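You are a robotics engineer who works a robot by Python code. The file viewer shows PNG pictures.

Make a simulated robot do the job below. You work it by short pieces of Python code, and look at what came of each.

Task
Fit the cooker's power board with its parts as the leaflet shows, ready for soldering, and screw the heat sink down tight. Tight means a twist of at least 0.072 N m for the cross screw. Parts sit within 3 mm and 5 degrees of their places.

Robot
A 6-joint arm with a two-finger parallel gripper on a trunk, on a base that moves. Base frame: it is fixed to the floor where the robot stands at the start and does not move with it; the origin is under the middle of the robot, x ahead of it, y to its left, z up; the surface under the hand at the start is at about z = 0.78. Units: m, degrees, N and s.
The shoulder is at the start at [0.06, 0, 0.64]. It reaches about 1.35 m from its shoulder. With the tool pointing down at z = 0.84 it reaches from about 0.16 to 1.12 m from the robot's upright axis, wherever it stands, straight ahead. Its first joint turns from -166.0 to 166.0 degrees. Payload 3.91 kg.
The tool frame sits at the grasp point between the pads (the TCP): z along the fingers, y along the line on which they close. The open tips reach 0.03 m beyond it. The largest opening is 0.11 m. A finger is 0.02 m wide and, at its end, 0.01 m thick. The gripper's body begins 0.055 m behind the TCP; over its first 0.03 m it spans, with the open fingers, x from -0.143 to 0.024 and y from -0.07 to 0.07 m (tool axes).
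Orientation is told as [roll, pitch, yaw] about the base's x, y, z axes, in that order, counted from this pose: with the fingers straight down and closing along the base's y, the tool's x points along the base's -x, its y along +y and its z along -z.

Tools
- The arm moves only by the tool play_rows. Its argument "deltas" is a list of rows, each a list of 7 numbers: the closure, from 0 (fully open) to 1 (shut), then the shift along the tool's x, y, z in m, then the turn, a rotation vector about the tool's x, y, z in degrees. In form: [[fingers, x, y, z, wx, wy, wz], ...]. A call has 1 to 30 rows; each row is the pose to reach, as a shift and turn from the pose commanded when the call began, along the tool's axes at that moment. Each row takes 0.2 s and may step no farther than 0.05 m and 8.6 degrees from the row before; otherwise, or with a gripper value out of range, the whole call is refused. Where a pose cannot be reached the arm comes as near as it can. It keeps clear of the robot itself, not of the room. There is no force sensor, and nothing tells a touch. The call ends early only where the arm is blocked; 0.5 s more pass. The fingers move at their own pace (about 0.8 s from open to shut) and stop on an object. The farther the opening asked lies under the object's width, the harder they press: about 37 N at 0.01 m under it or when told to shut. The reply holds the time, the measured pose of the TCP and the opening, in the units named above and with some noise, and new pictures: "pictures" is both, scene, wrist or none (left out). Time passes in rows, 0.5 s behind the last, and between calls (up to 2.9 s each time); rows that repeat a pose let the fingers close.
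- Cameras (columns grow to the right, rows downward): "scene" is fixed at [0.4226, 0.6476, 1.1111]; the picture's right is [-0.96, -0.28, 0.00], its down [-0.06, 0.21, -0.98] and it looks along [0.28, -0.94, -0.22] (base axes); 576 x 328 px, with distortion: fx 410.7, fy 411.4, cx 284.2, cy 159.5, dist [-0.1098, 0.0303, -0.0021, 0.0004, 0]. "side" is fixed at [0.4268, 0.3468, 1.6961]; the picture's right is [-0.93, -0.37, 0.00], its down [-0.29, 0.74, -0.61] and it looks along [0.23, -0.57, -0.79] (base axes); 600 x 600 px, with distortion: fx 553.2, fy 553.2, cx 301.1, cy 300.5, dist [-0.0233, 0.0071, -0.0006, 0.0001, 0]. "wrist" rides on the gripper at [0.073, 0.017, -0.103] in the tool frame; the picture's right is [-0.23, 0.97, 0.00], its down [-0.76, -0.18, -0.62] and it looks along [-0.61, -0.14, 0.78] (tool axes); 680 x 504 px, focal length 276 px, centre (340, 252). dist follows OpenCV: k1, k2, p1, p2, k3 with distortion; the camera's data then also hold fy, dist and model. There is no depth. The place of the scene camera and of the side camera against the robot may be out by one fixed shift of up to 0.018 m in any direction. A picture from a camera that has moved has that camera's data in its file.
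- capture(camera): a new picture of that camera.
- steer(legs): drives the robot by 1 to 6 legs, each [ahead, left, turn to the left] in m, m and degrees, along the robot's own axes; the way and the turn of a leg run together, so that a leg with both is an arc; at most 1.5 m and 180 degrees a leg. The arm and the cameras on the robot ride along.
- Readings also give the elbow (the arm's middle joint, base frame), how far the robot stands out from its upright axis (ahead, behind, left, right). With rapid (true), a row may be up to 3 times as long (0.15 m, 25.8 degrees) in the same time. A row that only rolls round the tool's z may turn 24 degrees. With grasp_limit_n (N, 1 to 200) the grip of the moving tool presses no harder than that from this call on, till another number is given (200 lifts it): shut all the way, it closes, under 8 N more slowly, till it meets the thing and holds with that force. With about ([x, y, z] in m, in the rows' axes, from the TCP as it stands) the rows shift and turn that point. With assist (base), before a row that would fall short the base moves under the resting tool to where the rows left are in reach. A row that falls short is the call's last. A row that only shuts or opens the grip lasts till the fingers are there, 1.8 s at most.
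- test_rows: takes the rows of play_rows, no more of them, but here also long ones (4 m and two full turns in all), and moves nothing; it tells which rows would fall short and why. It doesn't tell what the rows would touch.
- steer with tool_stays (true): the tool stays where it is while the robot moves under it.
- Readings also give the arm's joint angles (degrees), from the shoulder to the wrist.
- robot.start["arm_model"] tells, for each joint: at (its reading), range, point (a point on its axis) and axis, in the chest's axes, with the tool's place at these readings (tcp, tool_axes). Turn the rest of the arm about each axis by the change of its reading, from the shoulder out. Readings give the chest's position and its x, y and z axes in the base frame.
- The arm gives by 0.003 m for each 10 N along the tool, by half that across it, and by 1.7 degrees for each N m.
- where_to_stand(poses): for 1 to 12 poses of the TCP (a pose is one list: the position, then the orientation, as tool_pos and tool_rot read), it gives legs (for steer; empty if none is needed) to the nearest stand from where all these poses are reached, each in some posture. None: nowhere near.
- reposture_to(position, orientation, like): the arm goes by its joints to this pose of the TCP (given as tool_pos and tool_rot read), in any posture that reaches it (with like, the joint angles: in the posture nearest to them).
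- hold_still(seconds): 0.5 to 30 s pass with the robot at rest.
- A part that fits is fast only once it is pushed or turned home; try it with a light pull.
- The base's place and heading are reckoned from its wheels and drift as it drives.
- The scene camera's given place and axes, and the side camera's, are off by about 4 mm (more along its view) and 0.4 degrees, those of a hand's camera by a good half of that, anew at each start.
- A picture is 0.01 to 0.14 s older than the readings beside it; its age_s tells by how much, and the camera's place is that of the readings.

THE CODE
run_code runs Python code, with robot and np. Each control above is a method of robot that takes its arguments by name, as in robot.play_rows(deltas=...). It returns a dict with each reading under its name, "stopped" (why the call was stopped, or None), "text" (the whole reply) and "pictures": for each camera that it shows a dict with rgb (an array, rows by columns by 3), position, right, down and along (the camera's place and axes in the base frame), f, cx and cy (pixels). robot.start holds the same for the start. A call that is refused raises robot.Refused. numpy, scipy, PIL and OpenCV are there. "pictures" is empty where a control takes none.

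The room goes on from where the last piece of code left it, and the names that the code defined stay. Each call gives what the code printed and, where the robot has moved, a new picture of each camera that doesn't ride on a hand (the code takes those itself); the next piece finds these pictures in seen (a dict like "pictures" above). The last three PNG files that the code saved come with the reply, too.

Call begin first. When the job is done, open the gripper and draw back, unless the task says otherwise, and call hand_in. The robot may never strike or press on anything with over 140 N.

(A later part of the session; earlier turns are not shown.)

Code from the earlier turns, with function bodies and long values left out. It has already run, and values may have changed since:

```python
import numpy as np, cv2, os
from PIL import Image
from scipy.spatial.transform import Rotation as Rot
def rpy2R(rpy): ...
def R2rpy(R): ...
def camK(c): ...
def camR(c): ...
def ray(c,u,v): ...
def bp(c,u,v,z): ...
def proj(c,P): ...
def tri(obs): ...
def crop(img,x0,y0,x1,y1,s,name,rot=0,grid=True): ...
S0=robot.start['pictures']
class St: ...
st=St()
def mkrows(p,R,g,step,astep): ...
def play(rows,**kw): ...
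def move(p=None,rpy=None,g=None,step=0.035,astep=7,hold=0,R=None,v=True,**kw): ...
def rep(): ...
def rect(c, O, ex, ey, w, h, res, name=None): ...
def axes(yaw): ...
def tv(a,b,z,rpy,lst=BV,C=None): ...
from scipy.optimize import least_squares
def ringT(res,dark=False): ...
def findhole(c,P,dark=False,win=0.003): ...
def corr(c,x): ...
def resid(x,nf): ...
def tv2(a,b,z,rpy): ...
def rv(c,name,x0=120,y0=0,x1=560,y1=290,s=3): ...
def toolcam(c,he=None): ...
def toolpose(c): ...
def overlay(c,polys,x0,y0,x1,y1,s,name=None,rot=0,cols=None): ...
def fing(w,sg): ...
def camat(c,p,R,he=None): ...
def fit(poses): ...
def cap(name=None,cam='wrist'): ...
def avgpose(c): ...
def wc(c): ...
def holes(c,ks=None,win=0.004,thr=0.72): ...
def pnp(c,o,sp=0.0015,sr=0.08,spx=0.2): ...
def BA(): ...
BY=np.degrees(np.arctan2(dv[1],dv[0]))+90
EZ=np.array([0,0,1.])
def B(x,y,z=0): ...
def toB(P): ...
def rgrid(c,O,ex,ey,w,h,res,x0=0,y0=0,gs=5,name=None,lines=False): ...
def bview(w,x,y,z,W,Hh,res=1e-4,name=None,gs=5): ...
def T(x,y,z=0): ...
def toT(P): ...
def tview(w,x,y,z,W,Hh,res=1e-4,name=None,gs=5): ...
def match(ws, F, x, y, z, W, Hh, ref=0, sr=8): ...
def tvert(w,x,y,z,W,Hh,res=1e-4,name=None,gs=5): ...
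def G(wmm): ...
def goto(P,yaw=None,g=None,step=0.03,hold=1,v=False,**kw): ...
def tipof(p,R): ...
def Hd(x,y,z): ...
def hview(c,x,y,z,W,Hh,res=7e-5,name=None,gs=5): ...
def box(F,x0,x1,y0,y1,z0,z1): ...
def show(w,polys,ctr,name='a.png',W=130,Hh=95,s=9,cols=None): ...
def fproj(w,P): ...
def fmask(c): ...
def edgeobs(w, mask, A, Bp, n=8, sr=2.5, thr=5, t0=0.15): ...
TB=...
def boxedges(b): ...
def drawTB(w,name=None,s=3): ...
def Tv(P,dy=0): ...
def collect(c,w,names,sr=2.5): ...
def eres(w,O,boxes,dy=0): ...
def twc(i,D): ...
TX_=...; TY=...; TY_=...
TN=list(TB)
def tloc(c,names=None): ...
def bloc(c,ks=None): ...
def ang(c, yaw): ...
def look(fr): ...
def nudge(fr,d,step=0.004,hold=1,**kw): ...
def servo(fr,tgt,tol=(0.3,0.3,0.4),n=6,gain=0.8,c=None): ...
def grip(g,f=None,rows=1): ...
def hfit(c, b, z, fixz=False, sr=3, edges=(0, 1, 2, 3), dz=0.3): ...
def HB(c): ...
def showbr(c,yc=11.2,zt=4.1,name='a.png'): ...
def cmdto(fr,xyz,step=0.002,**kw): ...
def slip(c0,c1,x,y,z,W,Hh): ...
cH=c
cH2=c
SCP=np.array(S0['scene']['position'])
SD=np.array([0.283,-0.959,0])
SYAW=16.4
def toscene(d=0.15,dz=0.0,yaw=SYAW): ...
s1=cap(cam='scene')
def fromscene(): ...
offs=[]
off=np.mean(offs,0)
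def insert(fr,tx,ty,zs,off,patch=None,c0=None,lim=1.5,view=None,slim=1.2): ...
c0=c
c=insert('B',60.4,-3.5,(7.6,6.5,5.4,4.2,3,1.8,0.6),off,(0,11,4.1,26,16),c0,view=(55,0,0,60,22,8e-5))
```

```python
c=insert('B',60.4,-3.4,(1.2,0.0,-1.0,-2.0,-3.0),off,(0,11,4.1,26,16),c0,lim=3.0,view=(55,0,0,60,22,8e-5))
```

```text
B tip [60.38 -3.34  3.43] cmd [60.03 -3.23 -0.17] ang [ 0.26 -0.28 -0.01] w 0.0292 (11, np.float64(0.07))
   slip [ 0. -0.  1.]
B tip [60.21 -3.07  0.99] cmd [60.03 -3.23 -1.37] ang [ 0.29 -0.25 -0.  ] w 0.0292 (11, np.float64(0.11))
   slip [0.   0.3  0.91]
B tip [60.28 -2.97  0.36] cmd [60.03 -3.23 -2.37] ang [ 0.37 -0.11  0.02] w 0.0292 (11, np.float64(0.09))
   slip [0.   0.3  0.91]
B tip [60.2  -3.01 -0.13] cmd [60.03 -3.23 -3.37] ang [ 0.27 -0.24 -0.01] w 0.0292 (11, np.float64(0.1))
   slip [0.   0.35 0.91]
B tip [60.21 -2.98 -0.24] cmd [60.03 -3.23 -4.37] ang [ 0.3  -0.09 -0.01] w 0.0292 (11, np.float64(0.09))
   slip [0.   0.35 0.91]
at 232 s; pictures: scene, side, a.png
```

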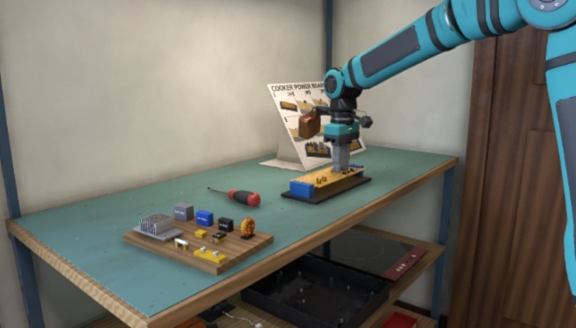

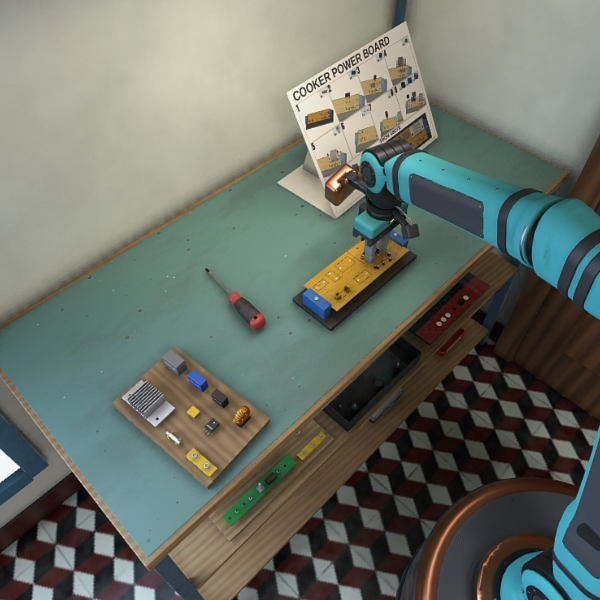

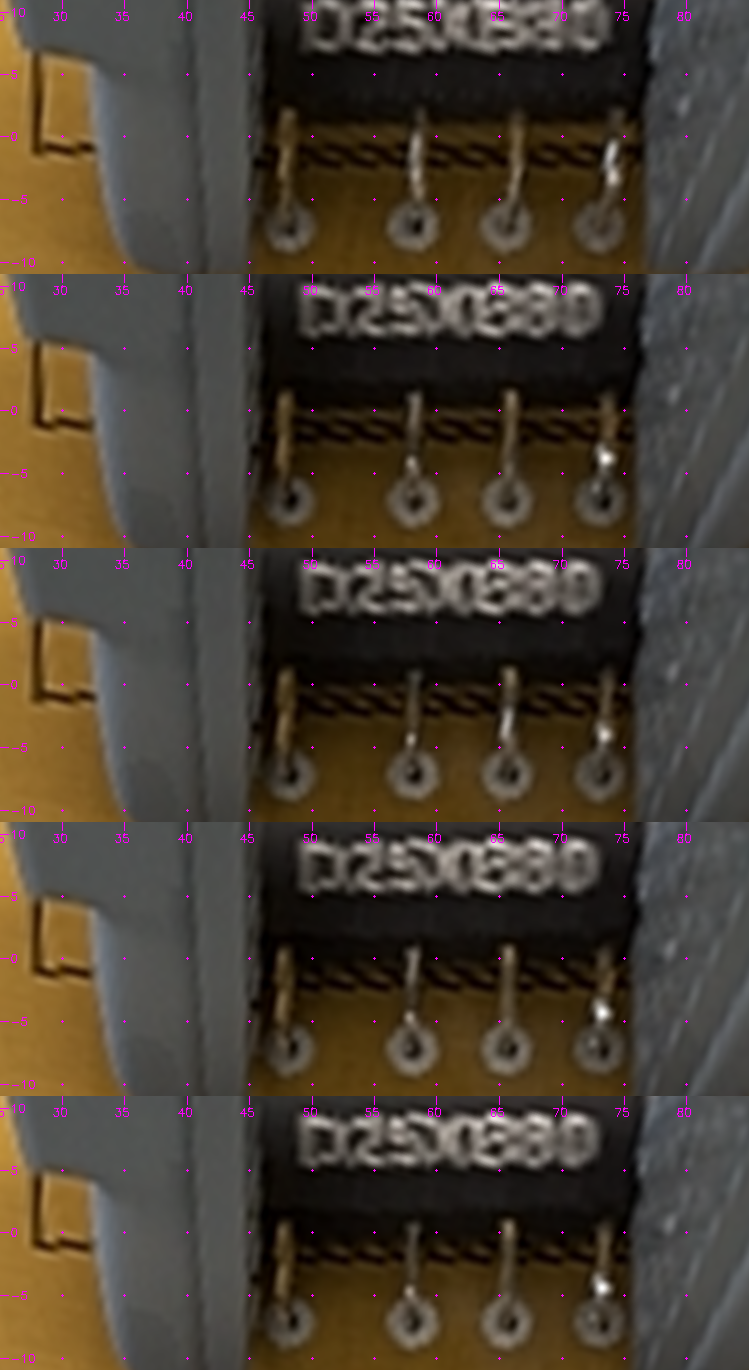

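```python
cmdto('B',np.array([60.3,-3.2,0.2])-off); grip(G(35)); cmdto('B',(60,-3.2,8),step=0.003); goto(B(60,5,35),g=G(70))
BK=['k1','k2','c1','c2','g1','g2','b1','b2','p1','p2','t1','t2','t3']
c=look('B')
show(c['wc'],box(B,45.6,75.6,-1.2,18.8,0,4.6),B(62,5,0),'a.png')
goto(B(60,5,35),BY+60); c=look('B'); show(c['wc'],box(B,45.6,75.6,-1.2,18.8,0,4.6),B(62,5,0),'b.png');
```

```text
width 0.0353
B tip [60.88  3.1  34.28] cmd [60.  5. 35.] ang [ 0.03 -0.07 -0.04] w 0.0703 (12, np.float64(0.07))
B tip [59.58  4.56 35.28] cmd [60.  5. 35.] ang [ -0.19   0.12 -30.21] w 0.0703 (8, np.float64(0.07))
at 238 s; pictures: scene, side, a.png, b.png
```

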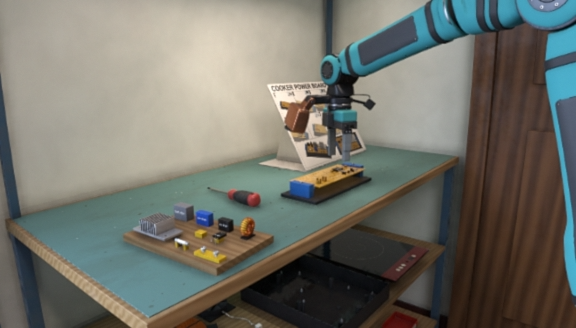

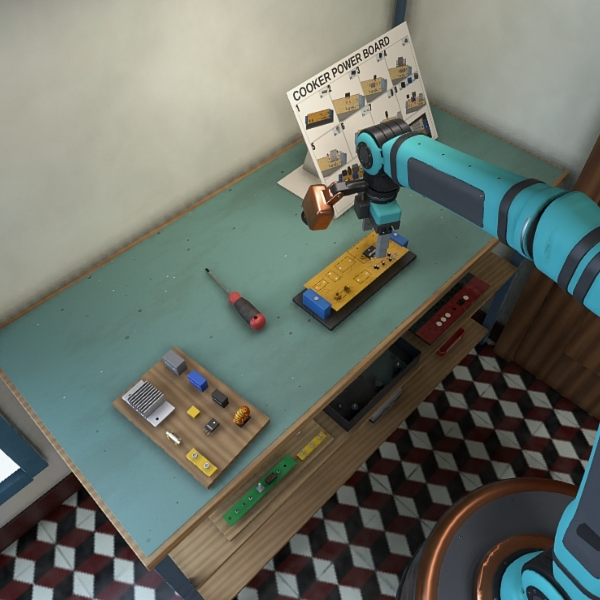

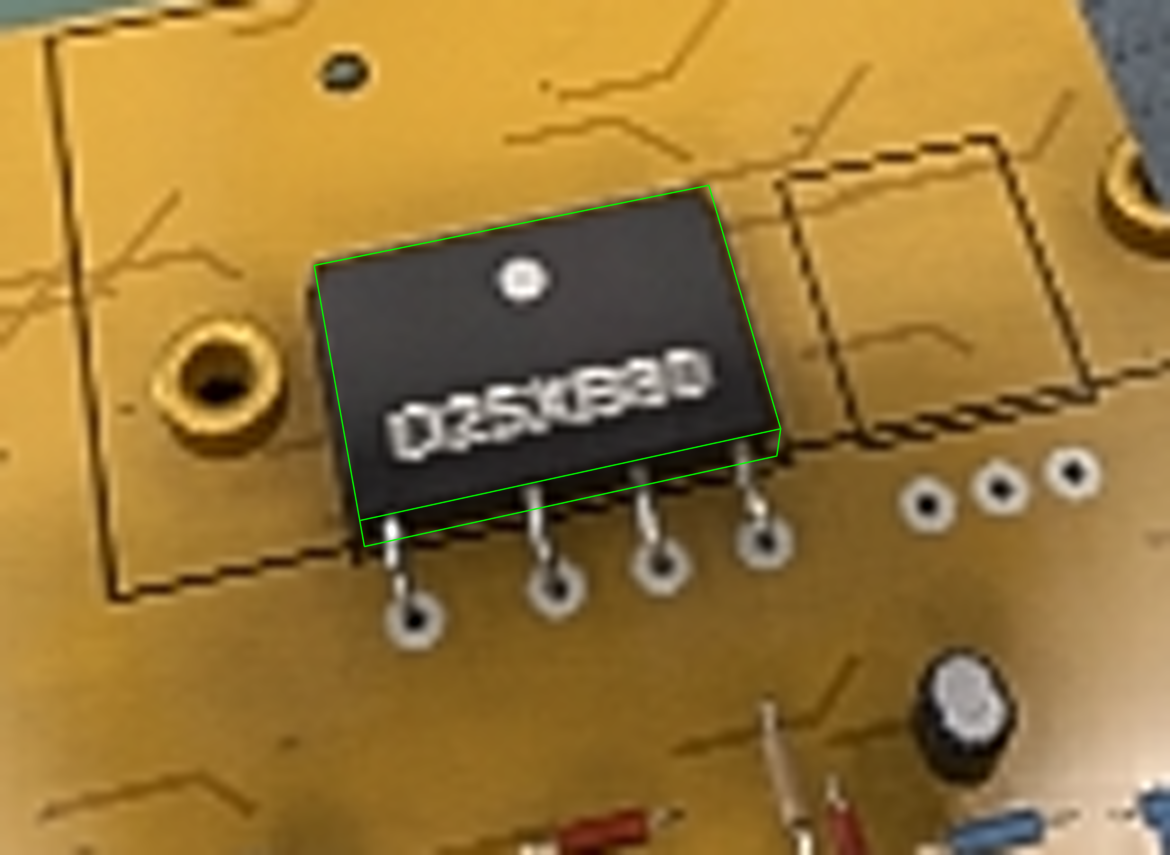

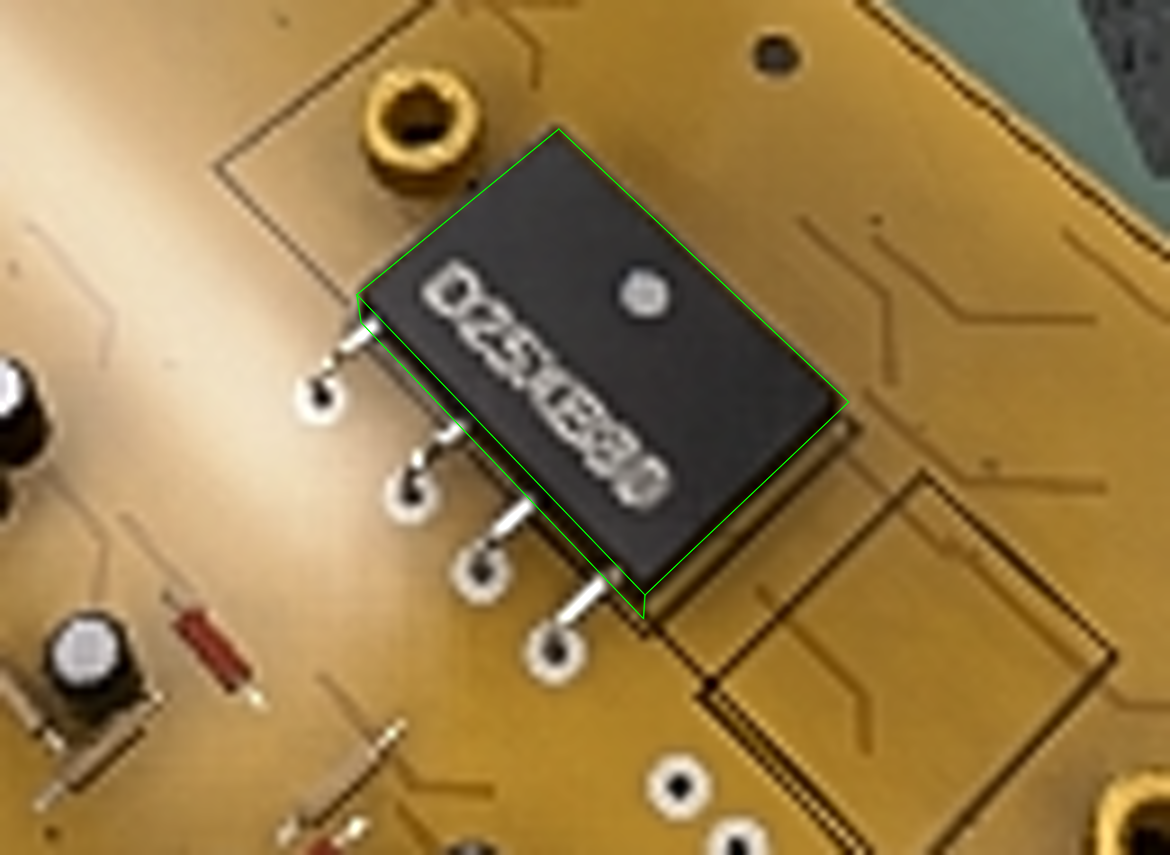

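```python
goto(B(60,5,100)); goto(T(48.7,1.5,100),TY,g=G(25)); goto(T(48.2,0.5,24),step=0.02)
c=servo('T',(48.7,1.5,22),tol=(0.6,0.6,1))
nudge('T',(0,0,15.2-c['tip'][2]))
c=servo('T',(48.7,1.5,14.5),tol=(0.4,0.7,0.3),gain=0.6,n=8)
tview(c['wc'],48,0,17,60,50,7e-5,'a.png');
```

```text
T tip [49.76  0.86 24.54] cmd [48.2  0.5 24. ] ang [0.05 0.05 0.03] w 0.0253 (67, 0.18)
T tip [48.94  0.59 21.3 ] cmd [47.35  1.01 21.46] ang [0.02 0.04 0.06] w 0.0253 (66, 0.18)
T tip [48.47  1.72 22.03] cmd [47.16  1.74 22.02] ang [0.05 0.07 0.05] w 0.0253 (70, 0.18)
T tip [48.22  2.43 15.81] cmd [47.16  1.74 15.19] ang [-0.12 -0.01  0.03] w 0.0253 (61, 0.11)
T tip [48.87  1.82 14.49] cmd [47.44  1.18 14.4 ] ang [ 0.02 -0.02  0.09] w 0.0253 (59, 0.18)
at 251 s; pictures: scene, side, a.png
```

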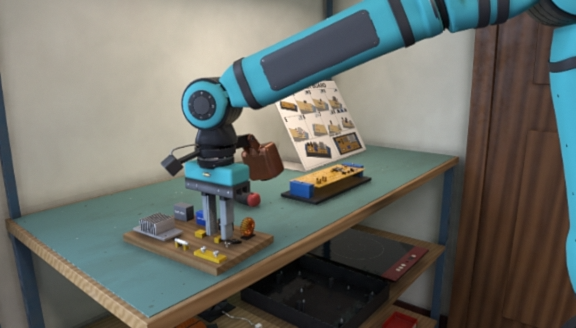

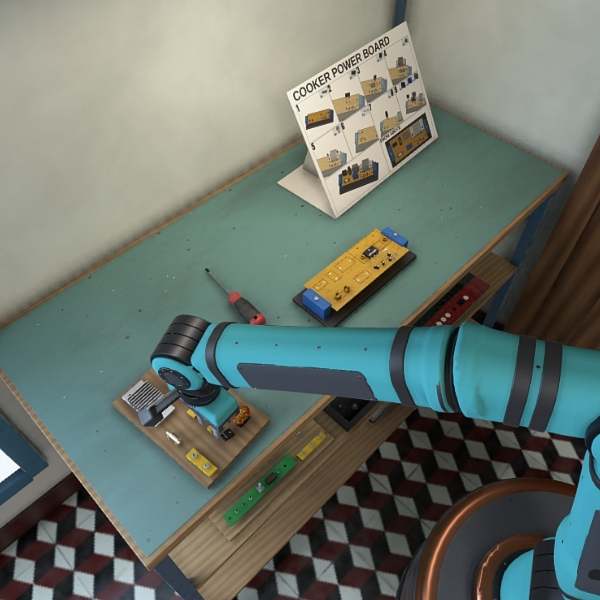

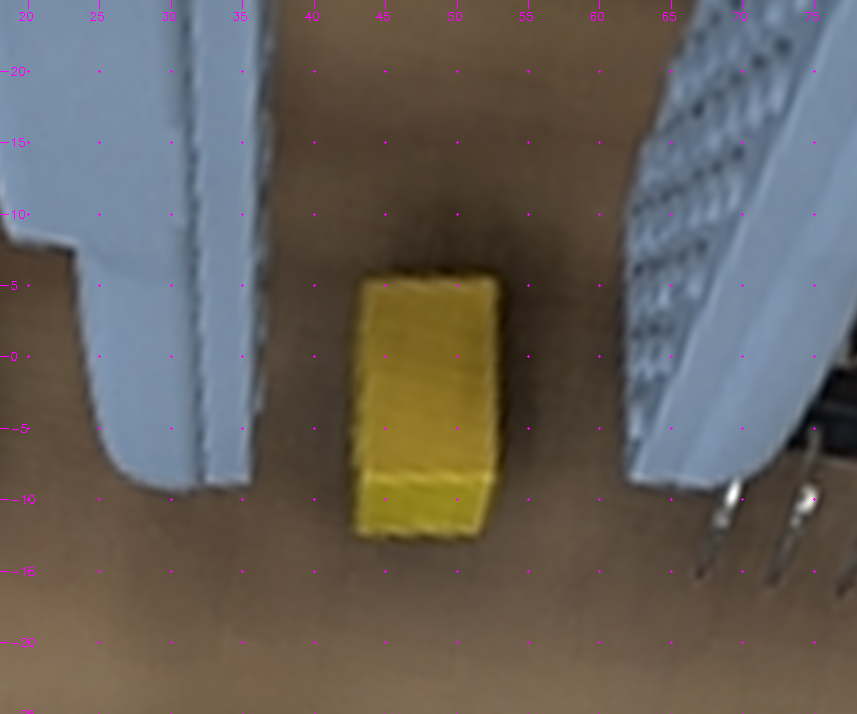

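```python
c_bad=c; Image.fromarray(c['rgb']).save('c.png')
nudge('T',(0,0,10),step=0.003); nudge('T',(0,0,30),step=0.008)
goto(T(70,0,55),g=G(80),step=0.01,hold=2)
TN=[n for n in TN if n!='ig']
c=look('T'); cI=[c]; tview(c['wc'],70,0,10,90,70,7e-5,'a.png')
crop(cap(cam='scene'),170,190,290,280,9,'b.png');
```

```text
T tip [70.43  1.19 55.  ] cmd [70. -0. 55.] ang [ 0.16 -0.    0.08] w 0.0796 (88, 0.17)
at 256 s; pictures: scene, side, c.png, a.png, b.png
```

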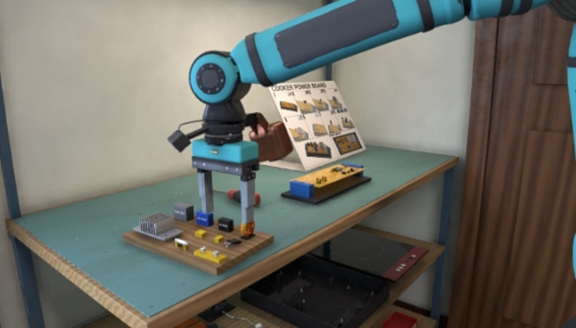

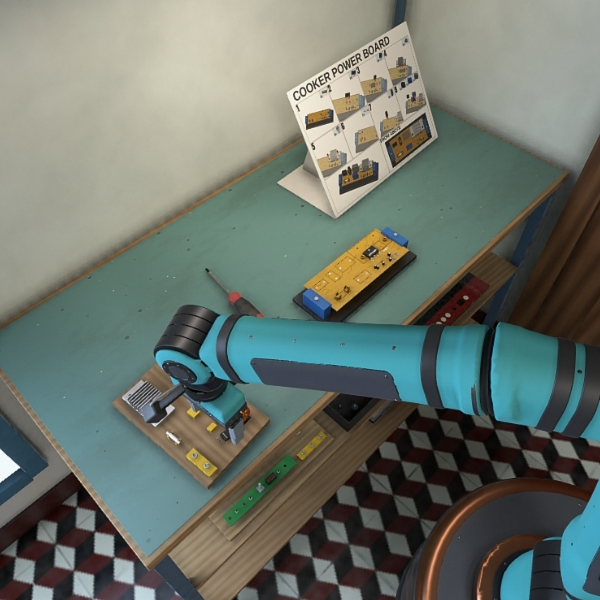

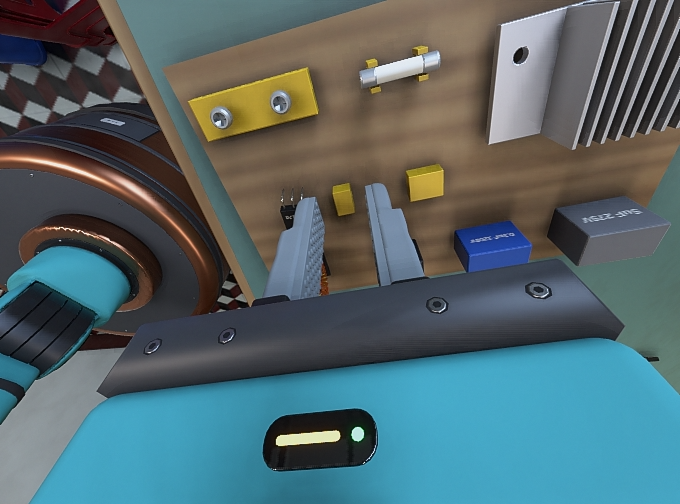

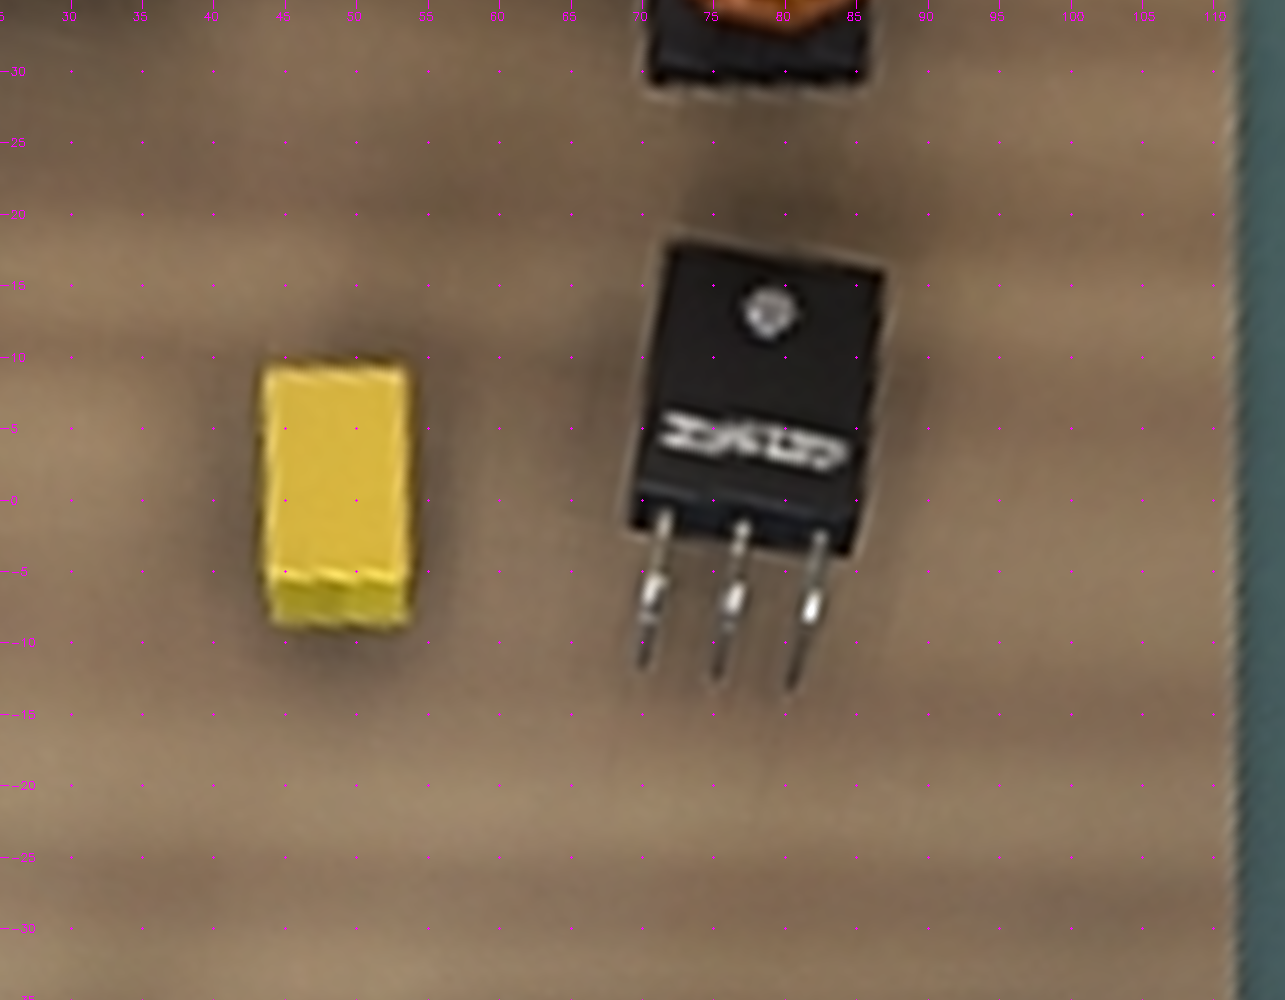

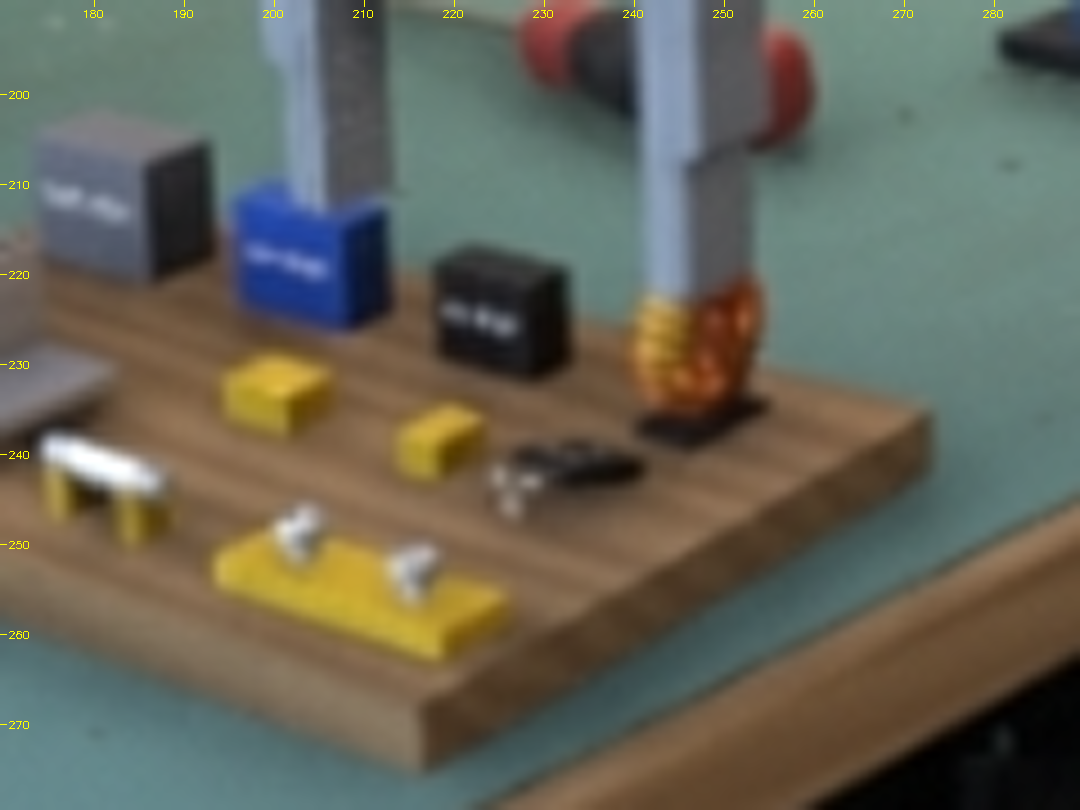

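```python
goto(T(40,10,75),g=0,step=0.015,hold=2); c=look('T'); drawTB(c['wc'],'a.png'); cI.append(c)
O=collect(c,c['wc'],TN); e=eres(c['wc'],O,TB)
for n in TN: print(n,[np.round(np.median([x for x,o in zip(e,O) if o[0]==n and o[1]==j] or [np.nan]),2) for j in range(4)])
goto(T(78,10,65),TY+80,step=0.015,hold=2); c=look('T'); cI.append(c)
show(c['wc'],[],T(78,5,8),'b.png');
```

```text
T tip [41.74 11.47 74.87] cmd [40. 10. 75.] ang [ 0.09 -0.08  0.02] w 0.1092 (103, 0.11)
tray [np.float64(-0.02), np.float64(-0.02), np.float64(nan), np.float64(0.0)]
grey [np.float64(0.92), np.float64(nan), np.float64(0.18), np.float64(-0.12)]
blue [np.float64(-0.01), np.float64(0.2), np.float64(0.23), np.float64(nan)]
black [np.float64(0.1), np.float64(-0.45), np.float64(0.23), np.float64(-0.21)]
yel [np.float64(0.28), np.float64(-0.01), np.float64(0.21), np.float64(nan)]
hs [np.float64(nan), np.float64(nan), np.float64(-0.0), np.float64(0.04)]
T tip [79.19 10.64 67.12] cmd [78. 10. 65.] ang [ -0.05  -0.19 -10.26] w 0.1092 (37, 0.19)
at 261 s; pictures: scene, side, a.png, b.png
```

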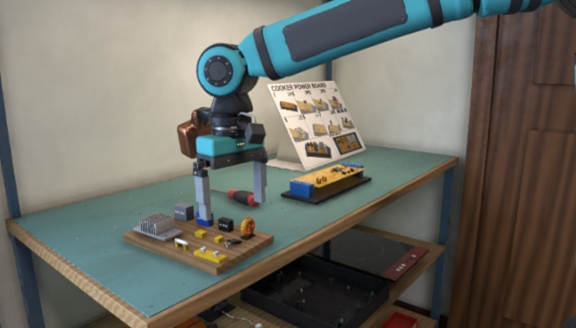

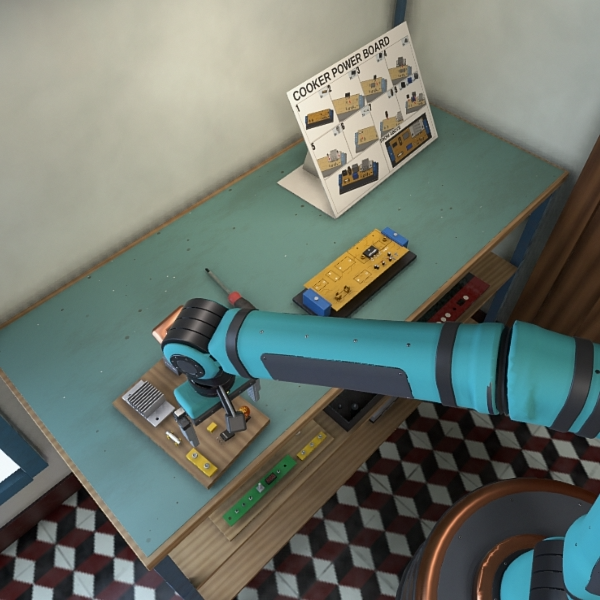

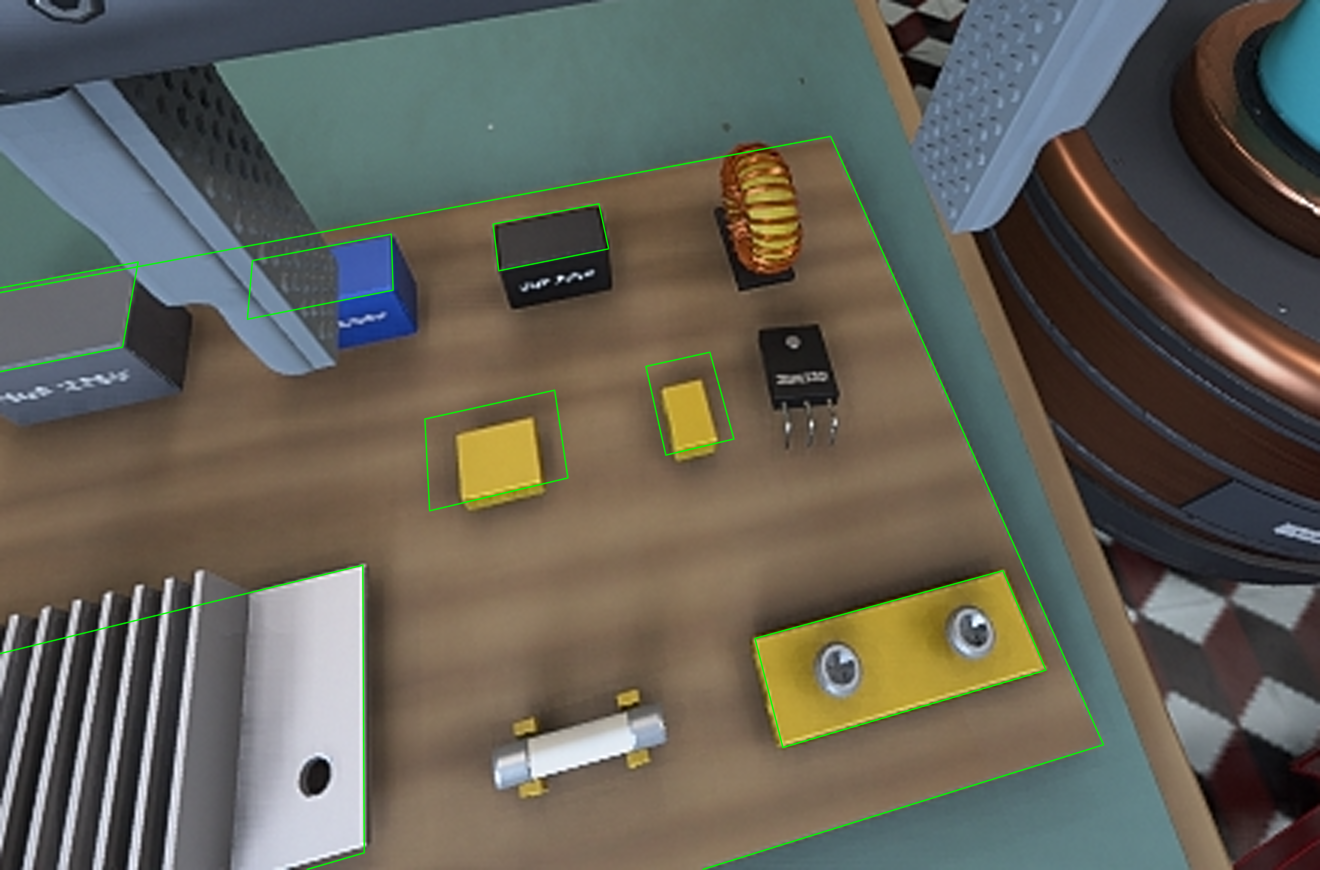

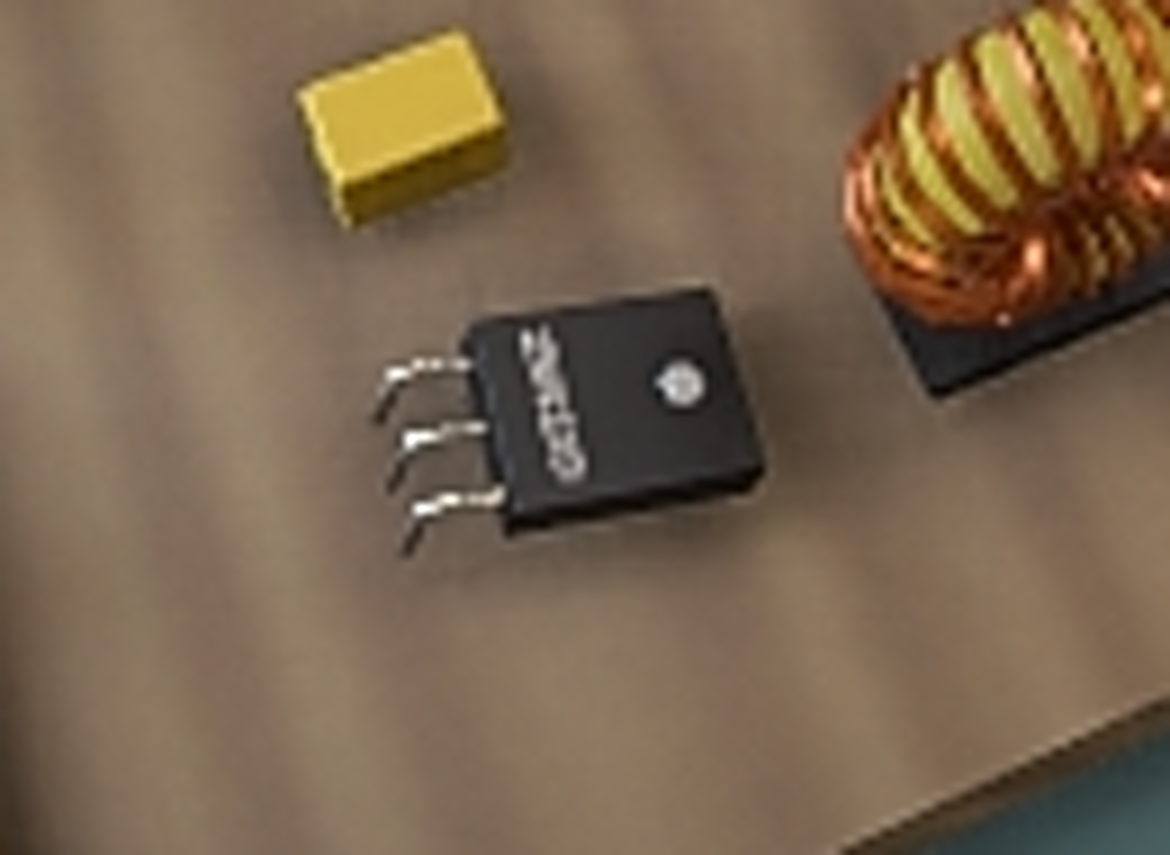

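```python
def frameT(v):
    # v: x,y,z of top-face centre (mm, tray), yaw, pitch(rear down +)
    Rm=np.c_[TX_,TY_,EZ]@Rot.from_euler('ZX',[v[3],-v[4]],degrees=True).as_matrix(); O=T(*v[:3])
    return (lambda x,y,z: O+Rm@np.array([x,y,z])*1e-3),Rm
def igedges(F,w):
    a,b,t=7.9,10.45,4.8; cp=w['position']; E=[]
    E.append((F(-a,b,0),F(a,b,0)))
    ex=(F(1,0,0)-F(0,0,0))*1e3; cx=(cp-F(0,0,0))@ex*1e3
    for sg in (1,-1):
        z=-t if cx*sg>a else 0; E.append((F(sg*a,-b,z),F(sg*a,b,z)))
    E.append((F(-a,-b,-t),F(a,-b,-t))); return E
v=np.array([78,8,11,-7,14.5])
ws=[x['wc'] for x in cI]
for it in range(4):
    F,_=frameT(v); O=[(i,j,*o) for i,w in enumerate(ws) for j,(A,Bq) in enumerate(igedges(F,w)) for o in edgeobs(w,None,A,Bq,n=8,sr=3 if it<2 else 1.5)]
    def res(v):
        F,_=frameT(v); EE=[igedges(F,w) for w in ws]
        return np.r_[[(fproj(ws[i],EE[i][j][0]*(1-t)+EE[i][j][1]*t)-u)@n_/0.3 for i,j,t,u,n_ in O],(toT(F(0,10.45,-4.8))[2]-3.7)/0.1,(toT(F(0,-16.45,-11.8))[2]-3.7)/0.2]
    s=least_squares(res,v,loss='cauchy'); v=s.x
print(v); vI=v; FI,RI=frameT(v)
ims=[show(w,box(FI,-7.9,7.9,-10.45,10.45,-4.8,0)+[[FI(x,-16.45,-11.8)] for x in (-5.45,0,5.45)],FI(0,-3,-2),None,W=56,Hh=64,s=9) for w in ws]
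Image.fromarray(np.hstack(ims)).save('a.png')
```

```text
[78.4339  8.7214 10.0766 -7.9122 17.1341]
at 261 s; pictures: a.png
```

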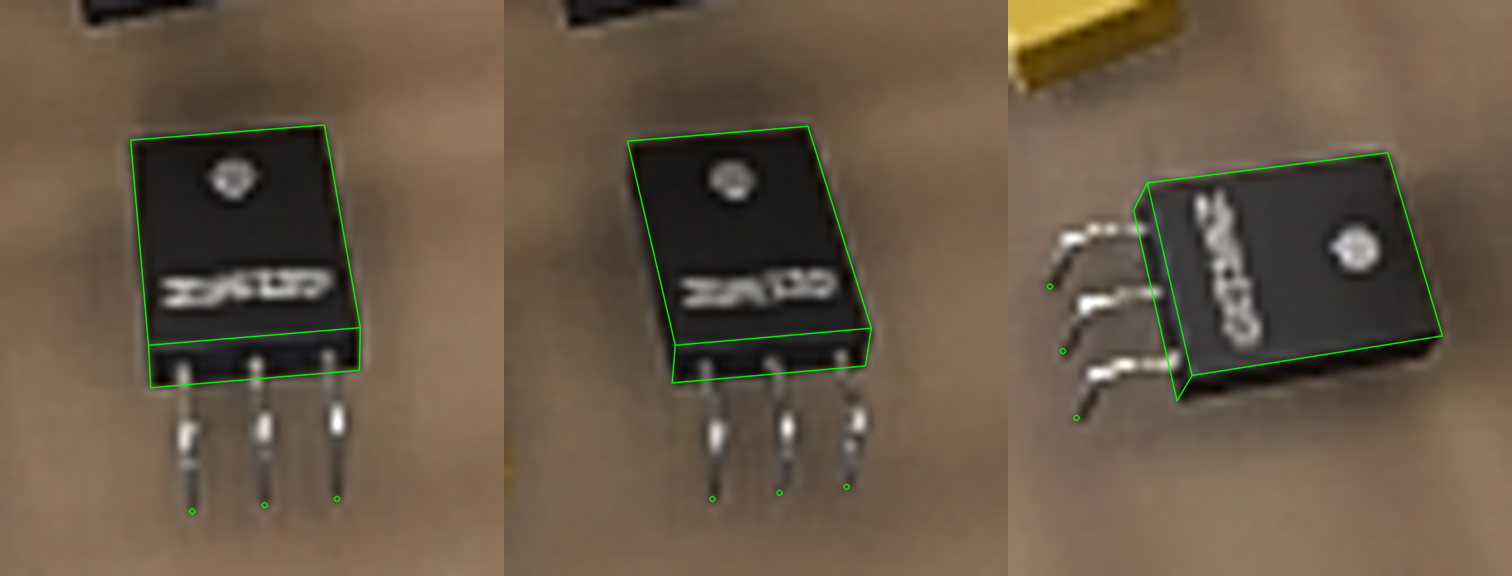

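```python
def fitig(ws,v):
    mk=lambda q: np.array([q[0],q[1],3.7+10.45*np.sin(np.radians(14.6))+4.8*np.cos(np.radians(14.6)),q[2],14.6])
    q=v[[0,1,3]]
    for it in range(3):
        F,_=frameT(mk(q)); O=[(i,j,*o) for i,w in enumerate(ws) for j,(A,Bq) in enumerate(igedges(F,w)) for o in edgeobs(w,None,A,Bq,n=8,sr=2)]
        def res(q):
            F,_=frameT(mk(q)); EE=[igedges(F,w) for w in ws]
            return np.array([(fproj(ws[i],EE[i][j][0]*(1-t)+EE[i][j][1]*t)-u)@n_/0.3 for i,j,t,u,n_ in O])
        s=least_squares(res,q,loss='cauchy'); q=s.x
    print(mk(q),np.median(np.abs(s.fun))*0.3); return mk(q)
vI=fitig(ws,vI); FI,RI=frameT(vI)
def handR(Rm): return np.c_[-Rm[:,1],-Rm[:,0],-Rm[:,2]]
RH=handR(RI); print(R2rpy(RH))
def gotoR(P,R,**kw):
    kw.setdefault('v',False); kw.setdefault('hold',1); return move(np.array(P)-R[:,2]*0.03,R=R,**kw)
gotoR(T(78,10,70),RH,g=G(27),step=0.015); gotoR(FI(0,-1.5,30),RH,step=0.008); gotoR(FI(0,-1.5,10),RH,step=0.004)
c=look('T'); print(RI.T@(tipof(c['p'],c['R'])-FI(0,0,0))*1e3)
show(c['wc'],box(FI,-7.9,7.9,-10.45,10.45,-4.8,0)+[[FI(x,-16.45,-11.8)] for x in (-5.45,0,5.45)],FI(0,-3,-2),'a.png');
```

```text
[78.3968  8.4444 10.9791 -8.0209 14.6   ] 0.2531111560667653
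[   0.       14.6    -115.5009]
T tip [78.8   9.38 21.85] cmd [78.55  9.5  21.03] ang [-14.71   1.09  -8.34] w 0.0276 (72, 0.21)
[ 0.2638 -1.7876 10.7665]
at 269 s; pictures: scene, side, a.png
```

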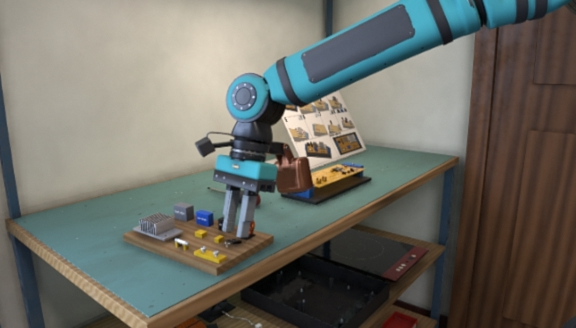

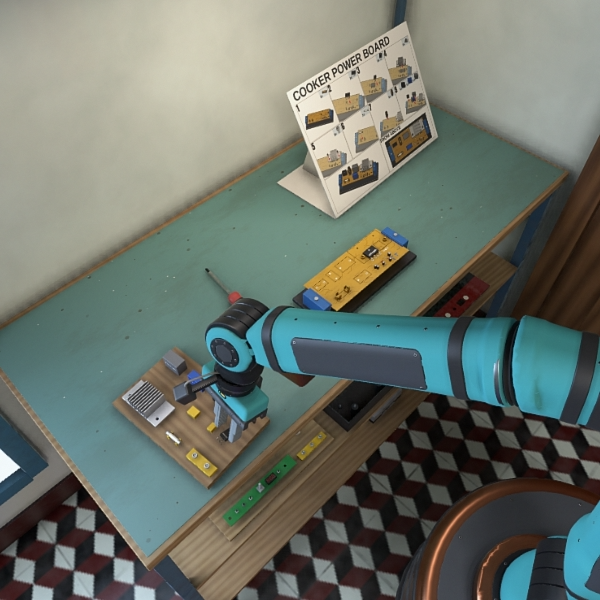

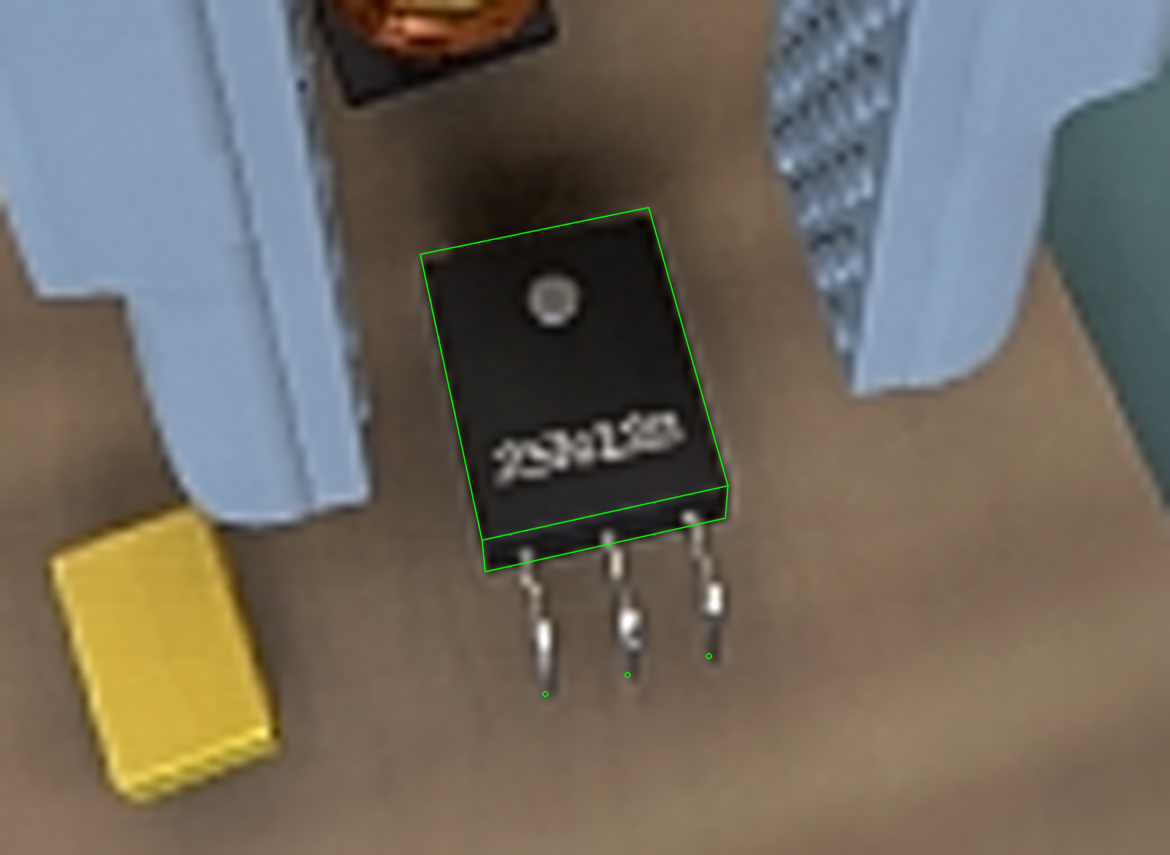

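```python
def rel(c,F,Rm): return Rm.T@(tipof(c['p'],c['R'])-F(0,0,0))*1e3
def servoF(fr,F,Rm,tgt,tol,n=8,gain=0.6):
    for i in range(n+1):
        c=look(fr); e=np.array(tgt)-rel(c,F,Rm); print('   rel',np.round(rel(c,F,Rm),2))
        if (np.abs(e)<tol).all() or i==n: break
        move(st.p+Rm@np.where(np.abs(e)>2,e,e*gain)*1e-3,step=0.002,hold=1,v=False)
    return c
grip(G(22))
c=servoF('T',FI,RI,(0,-1.5,3),(0.7,1,1))
c=servoF('T',FI,RI,(0,-1.5,-2.7),(0.4,0.8,0.3))
show(c['wc'],box(FI,-7.9,7.9,-10.45,10.45,-4.8,0)+[[FI(x,-16.45,-11.8)] for x in (-5.45,0,5.45)],FI(0,-3,-2),'a.png');
```

```text
width 0.0235
T tip [79.25  9.42 21.4 ] cmd [78.55  9.5  21.03] ang [-14.66   1.05  -8.34] w 0.0264 (72, 0.23)
   rel [ 0.71 -1.58 10.36]
T tip [78.44  8.33 14.25] cmd [77.87  7.77 13.9 ] ang [-14.44   1.16  -8.28] w 0.0227 (72, 0.22)
   rel [ 0.06 -0.93  3.13]
T tip [78.44  8.34 14.27] cmd [77.87  7.77 13.9 ] ang [-14.44   1.16  -8.28] w 0.0227 (72, 0.22)
   rel [ 0.05 -0.93  3.16]
T tip [79.12  6.33  8.87] cmd [77.59  5.99  8.32] ang [-14.39   1.16  -8.29] w 0.0227 (70, 0.23)
   rel [ 1.01 -1.4  -2.54]
T tip [78.27  6.17  8.66] cmd [76.98  5.99  8.24] ang [-14.45   1.15  -8.27] w 0.0227 (66, 0.24)
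   rel [ 0.19 -1.61 -2.82]
at 275 s; pictures: scene, side, a.png
```

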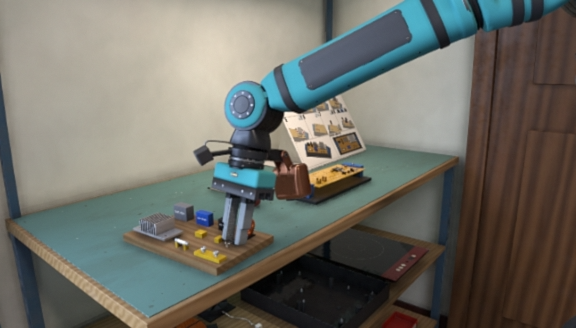

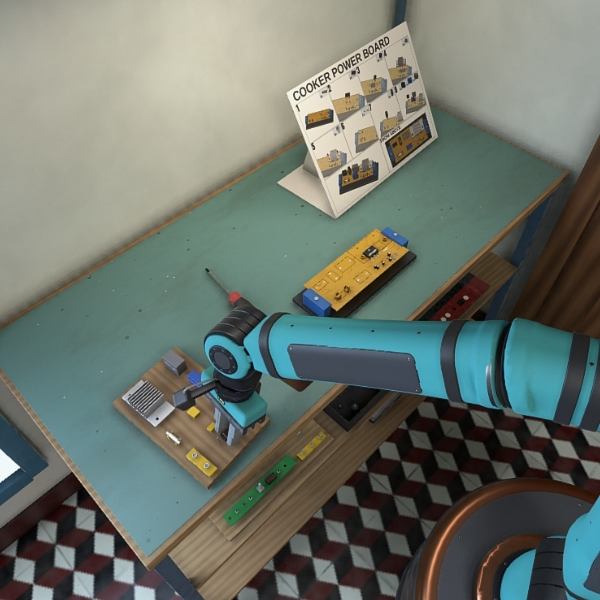

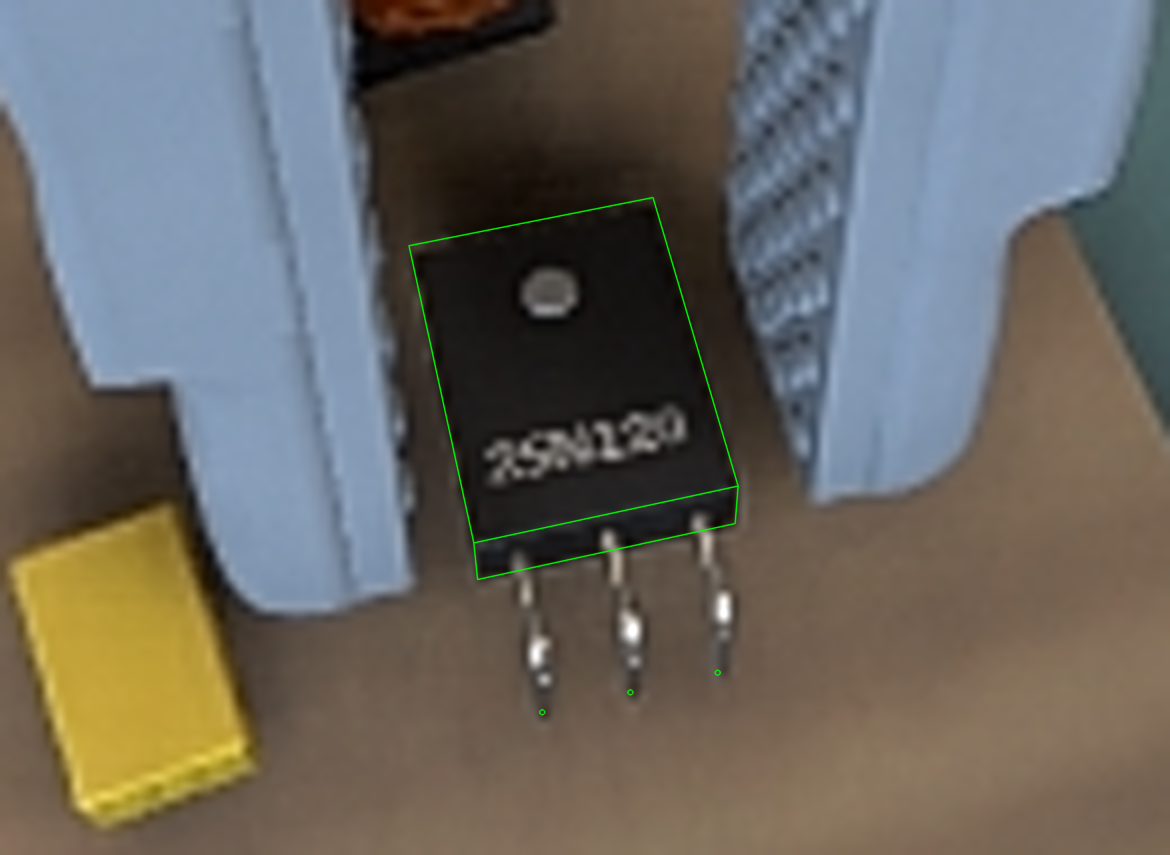

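```python
c=servoF('T',FI,RI,(0,-1.5,-3.2),(0.5,0.9,0.25))
grip(1,20)
move(st.p+EZ*0.004,step=0.002,hold=0,v=False); move(st.p+EZ*0.02-TY_*0.005,step=0.006,hold=1,v=False)
c=cap(); print(c['w']); hview(c,0,0,2.8,44,46,5e-5,'a.png');
```

```text
T tip [78.28  6.16  8.64] cmd [76.98  5.99  8.24] ang [-14.45   1.16  -8.27] w 0.0227 (66, 0.22)
   rel [ 0.2  -1.62 -2.83]
T tip [77.75  7.38  8.41] cmd [76.86  6.02  8.01] ang [-14.46   1.17  -8.27] w 0.0227 (65, 0.21)
   rel [-0.5  -0.47 -2.77]
T tip [78.19  6.14  8.99] cmd [77.06  5.32  7.92] ang [-14.48   1.19  -8.26] w 0.0227 (66, 0.21)
   rel [ 0.12 -1.73 -2.5 ]
T tip [78.19  6.55  8.79] cmd [76.99  5.36  7.48] ang [-14.49   1.18  -8.27] w 0.0227 (66, 0.23)
   rel [ 0.06 -1.29 -2.6 ]
T tip [78.19  5.93  7.59] cmd [76.93  5.15  7.16] ang [-14.46   1.19  -8.26] w 0.0227 (64, 0.2)
   rel [ 0.15 -1.59 -3.92]
T tip [78.18  5.93  7.57] cmd [76.87  5.32  7.56] ang [-14.46   1.18  -8.26] w 0.0227 (64, 0.21)
   rel [ 0.14 -1.58 -3.93]
T tip [78.17  5.95  7.62] cmd [76.81  5.49  7.98] ang [-14.46   1.17  -8.26] w 0.0227 (65, 0.22)
   rel [ 0.13 -1.57 -3.89]
T tip [77.46  6.16  8.06] cmd [76.75  5.64  8.37] ang [-14.46   1.18  -8.27] w 0.0227 (66, 0.22)
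   rel [-0.61 -1.58 -3.43]
T tip [78.11  6.07  8.68] cmd [77.13  5.67  8.49] ang [-14.45   1.15  -8.27] w 0.0227 (66, 0.21)
   rel [ 0.04 -1.74 -2.83]
width 0.0151
0.0151
at 288 s; pictures: scene, side, a.png
```

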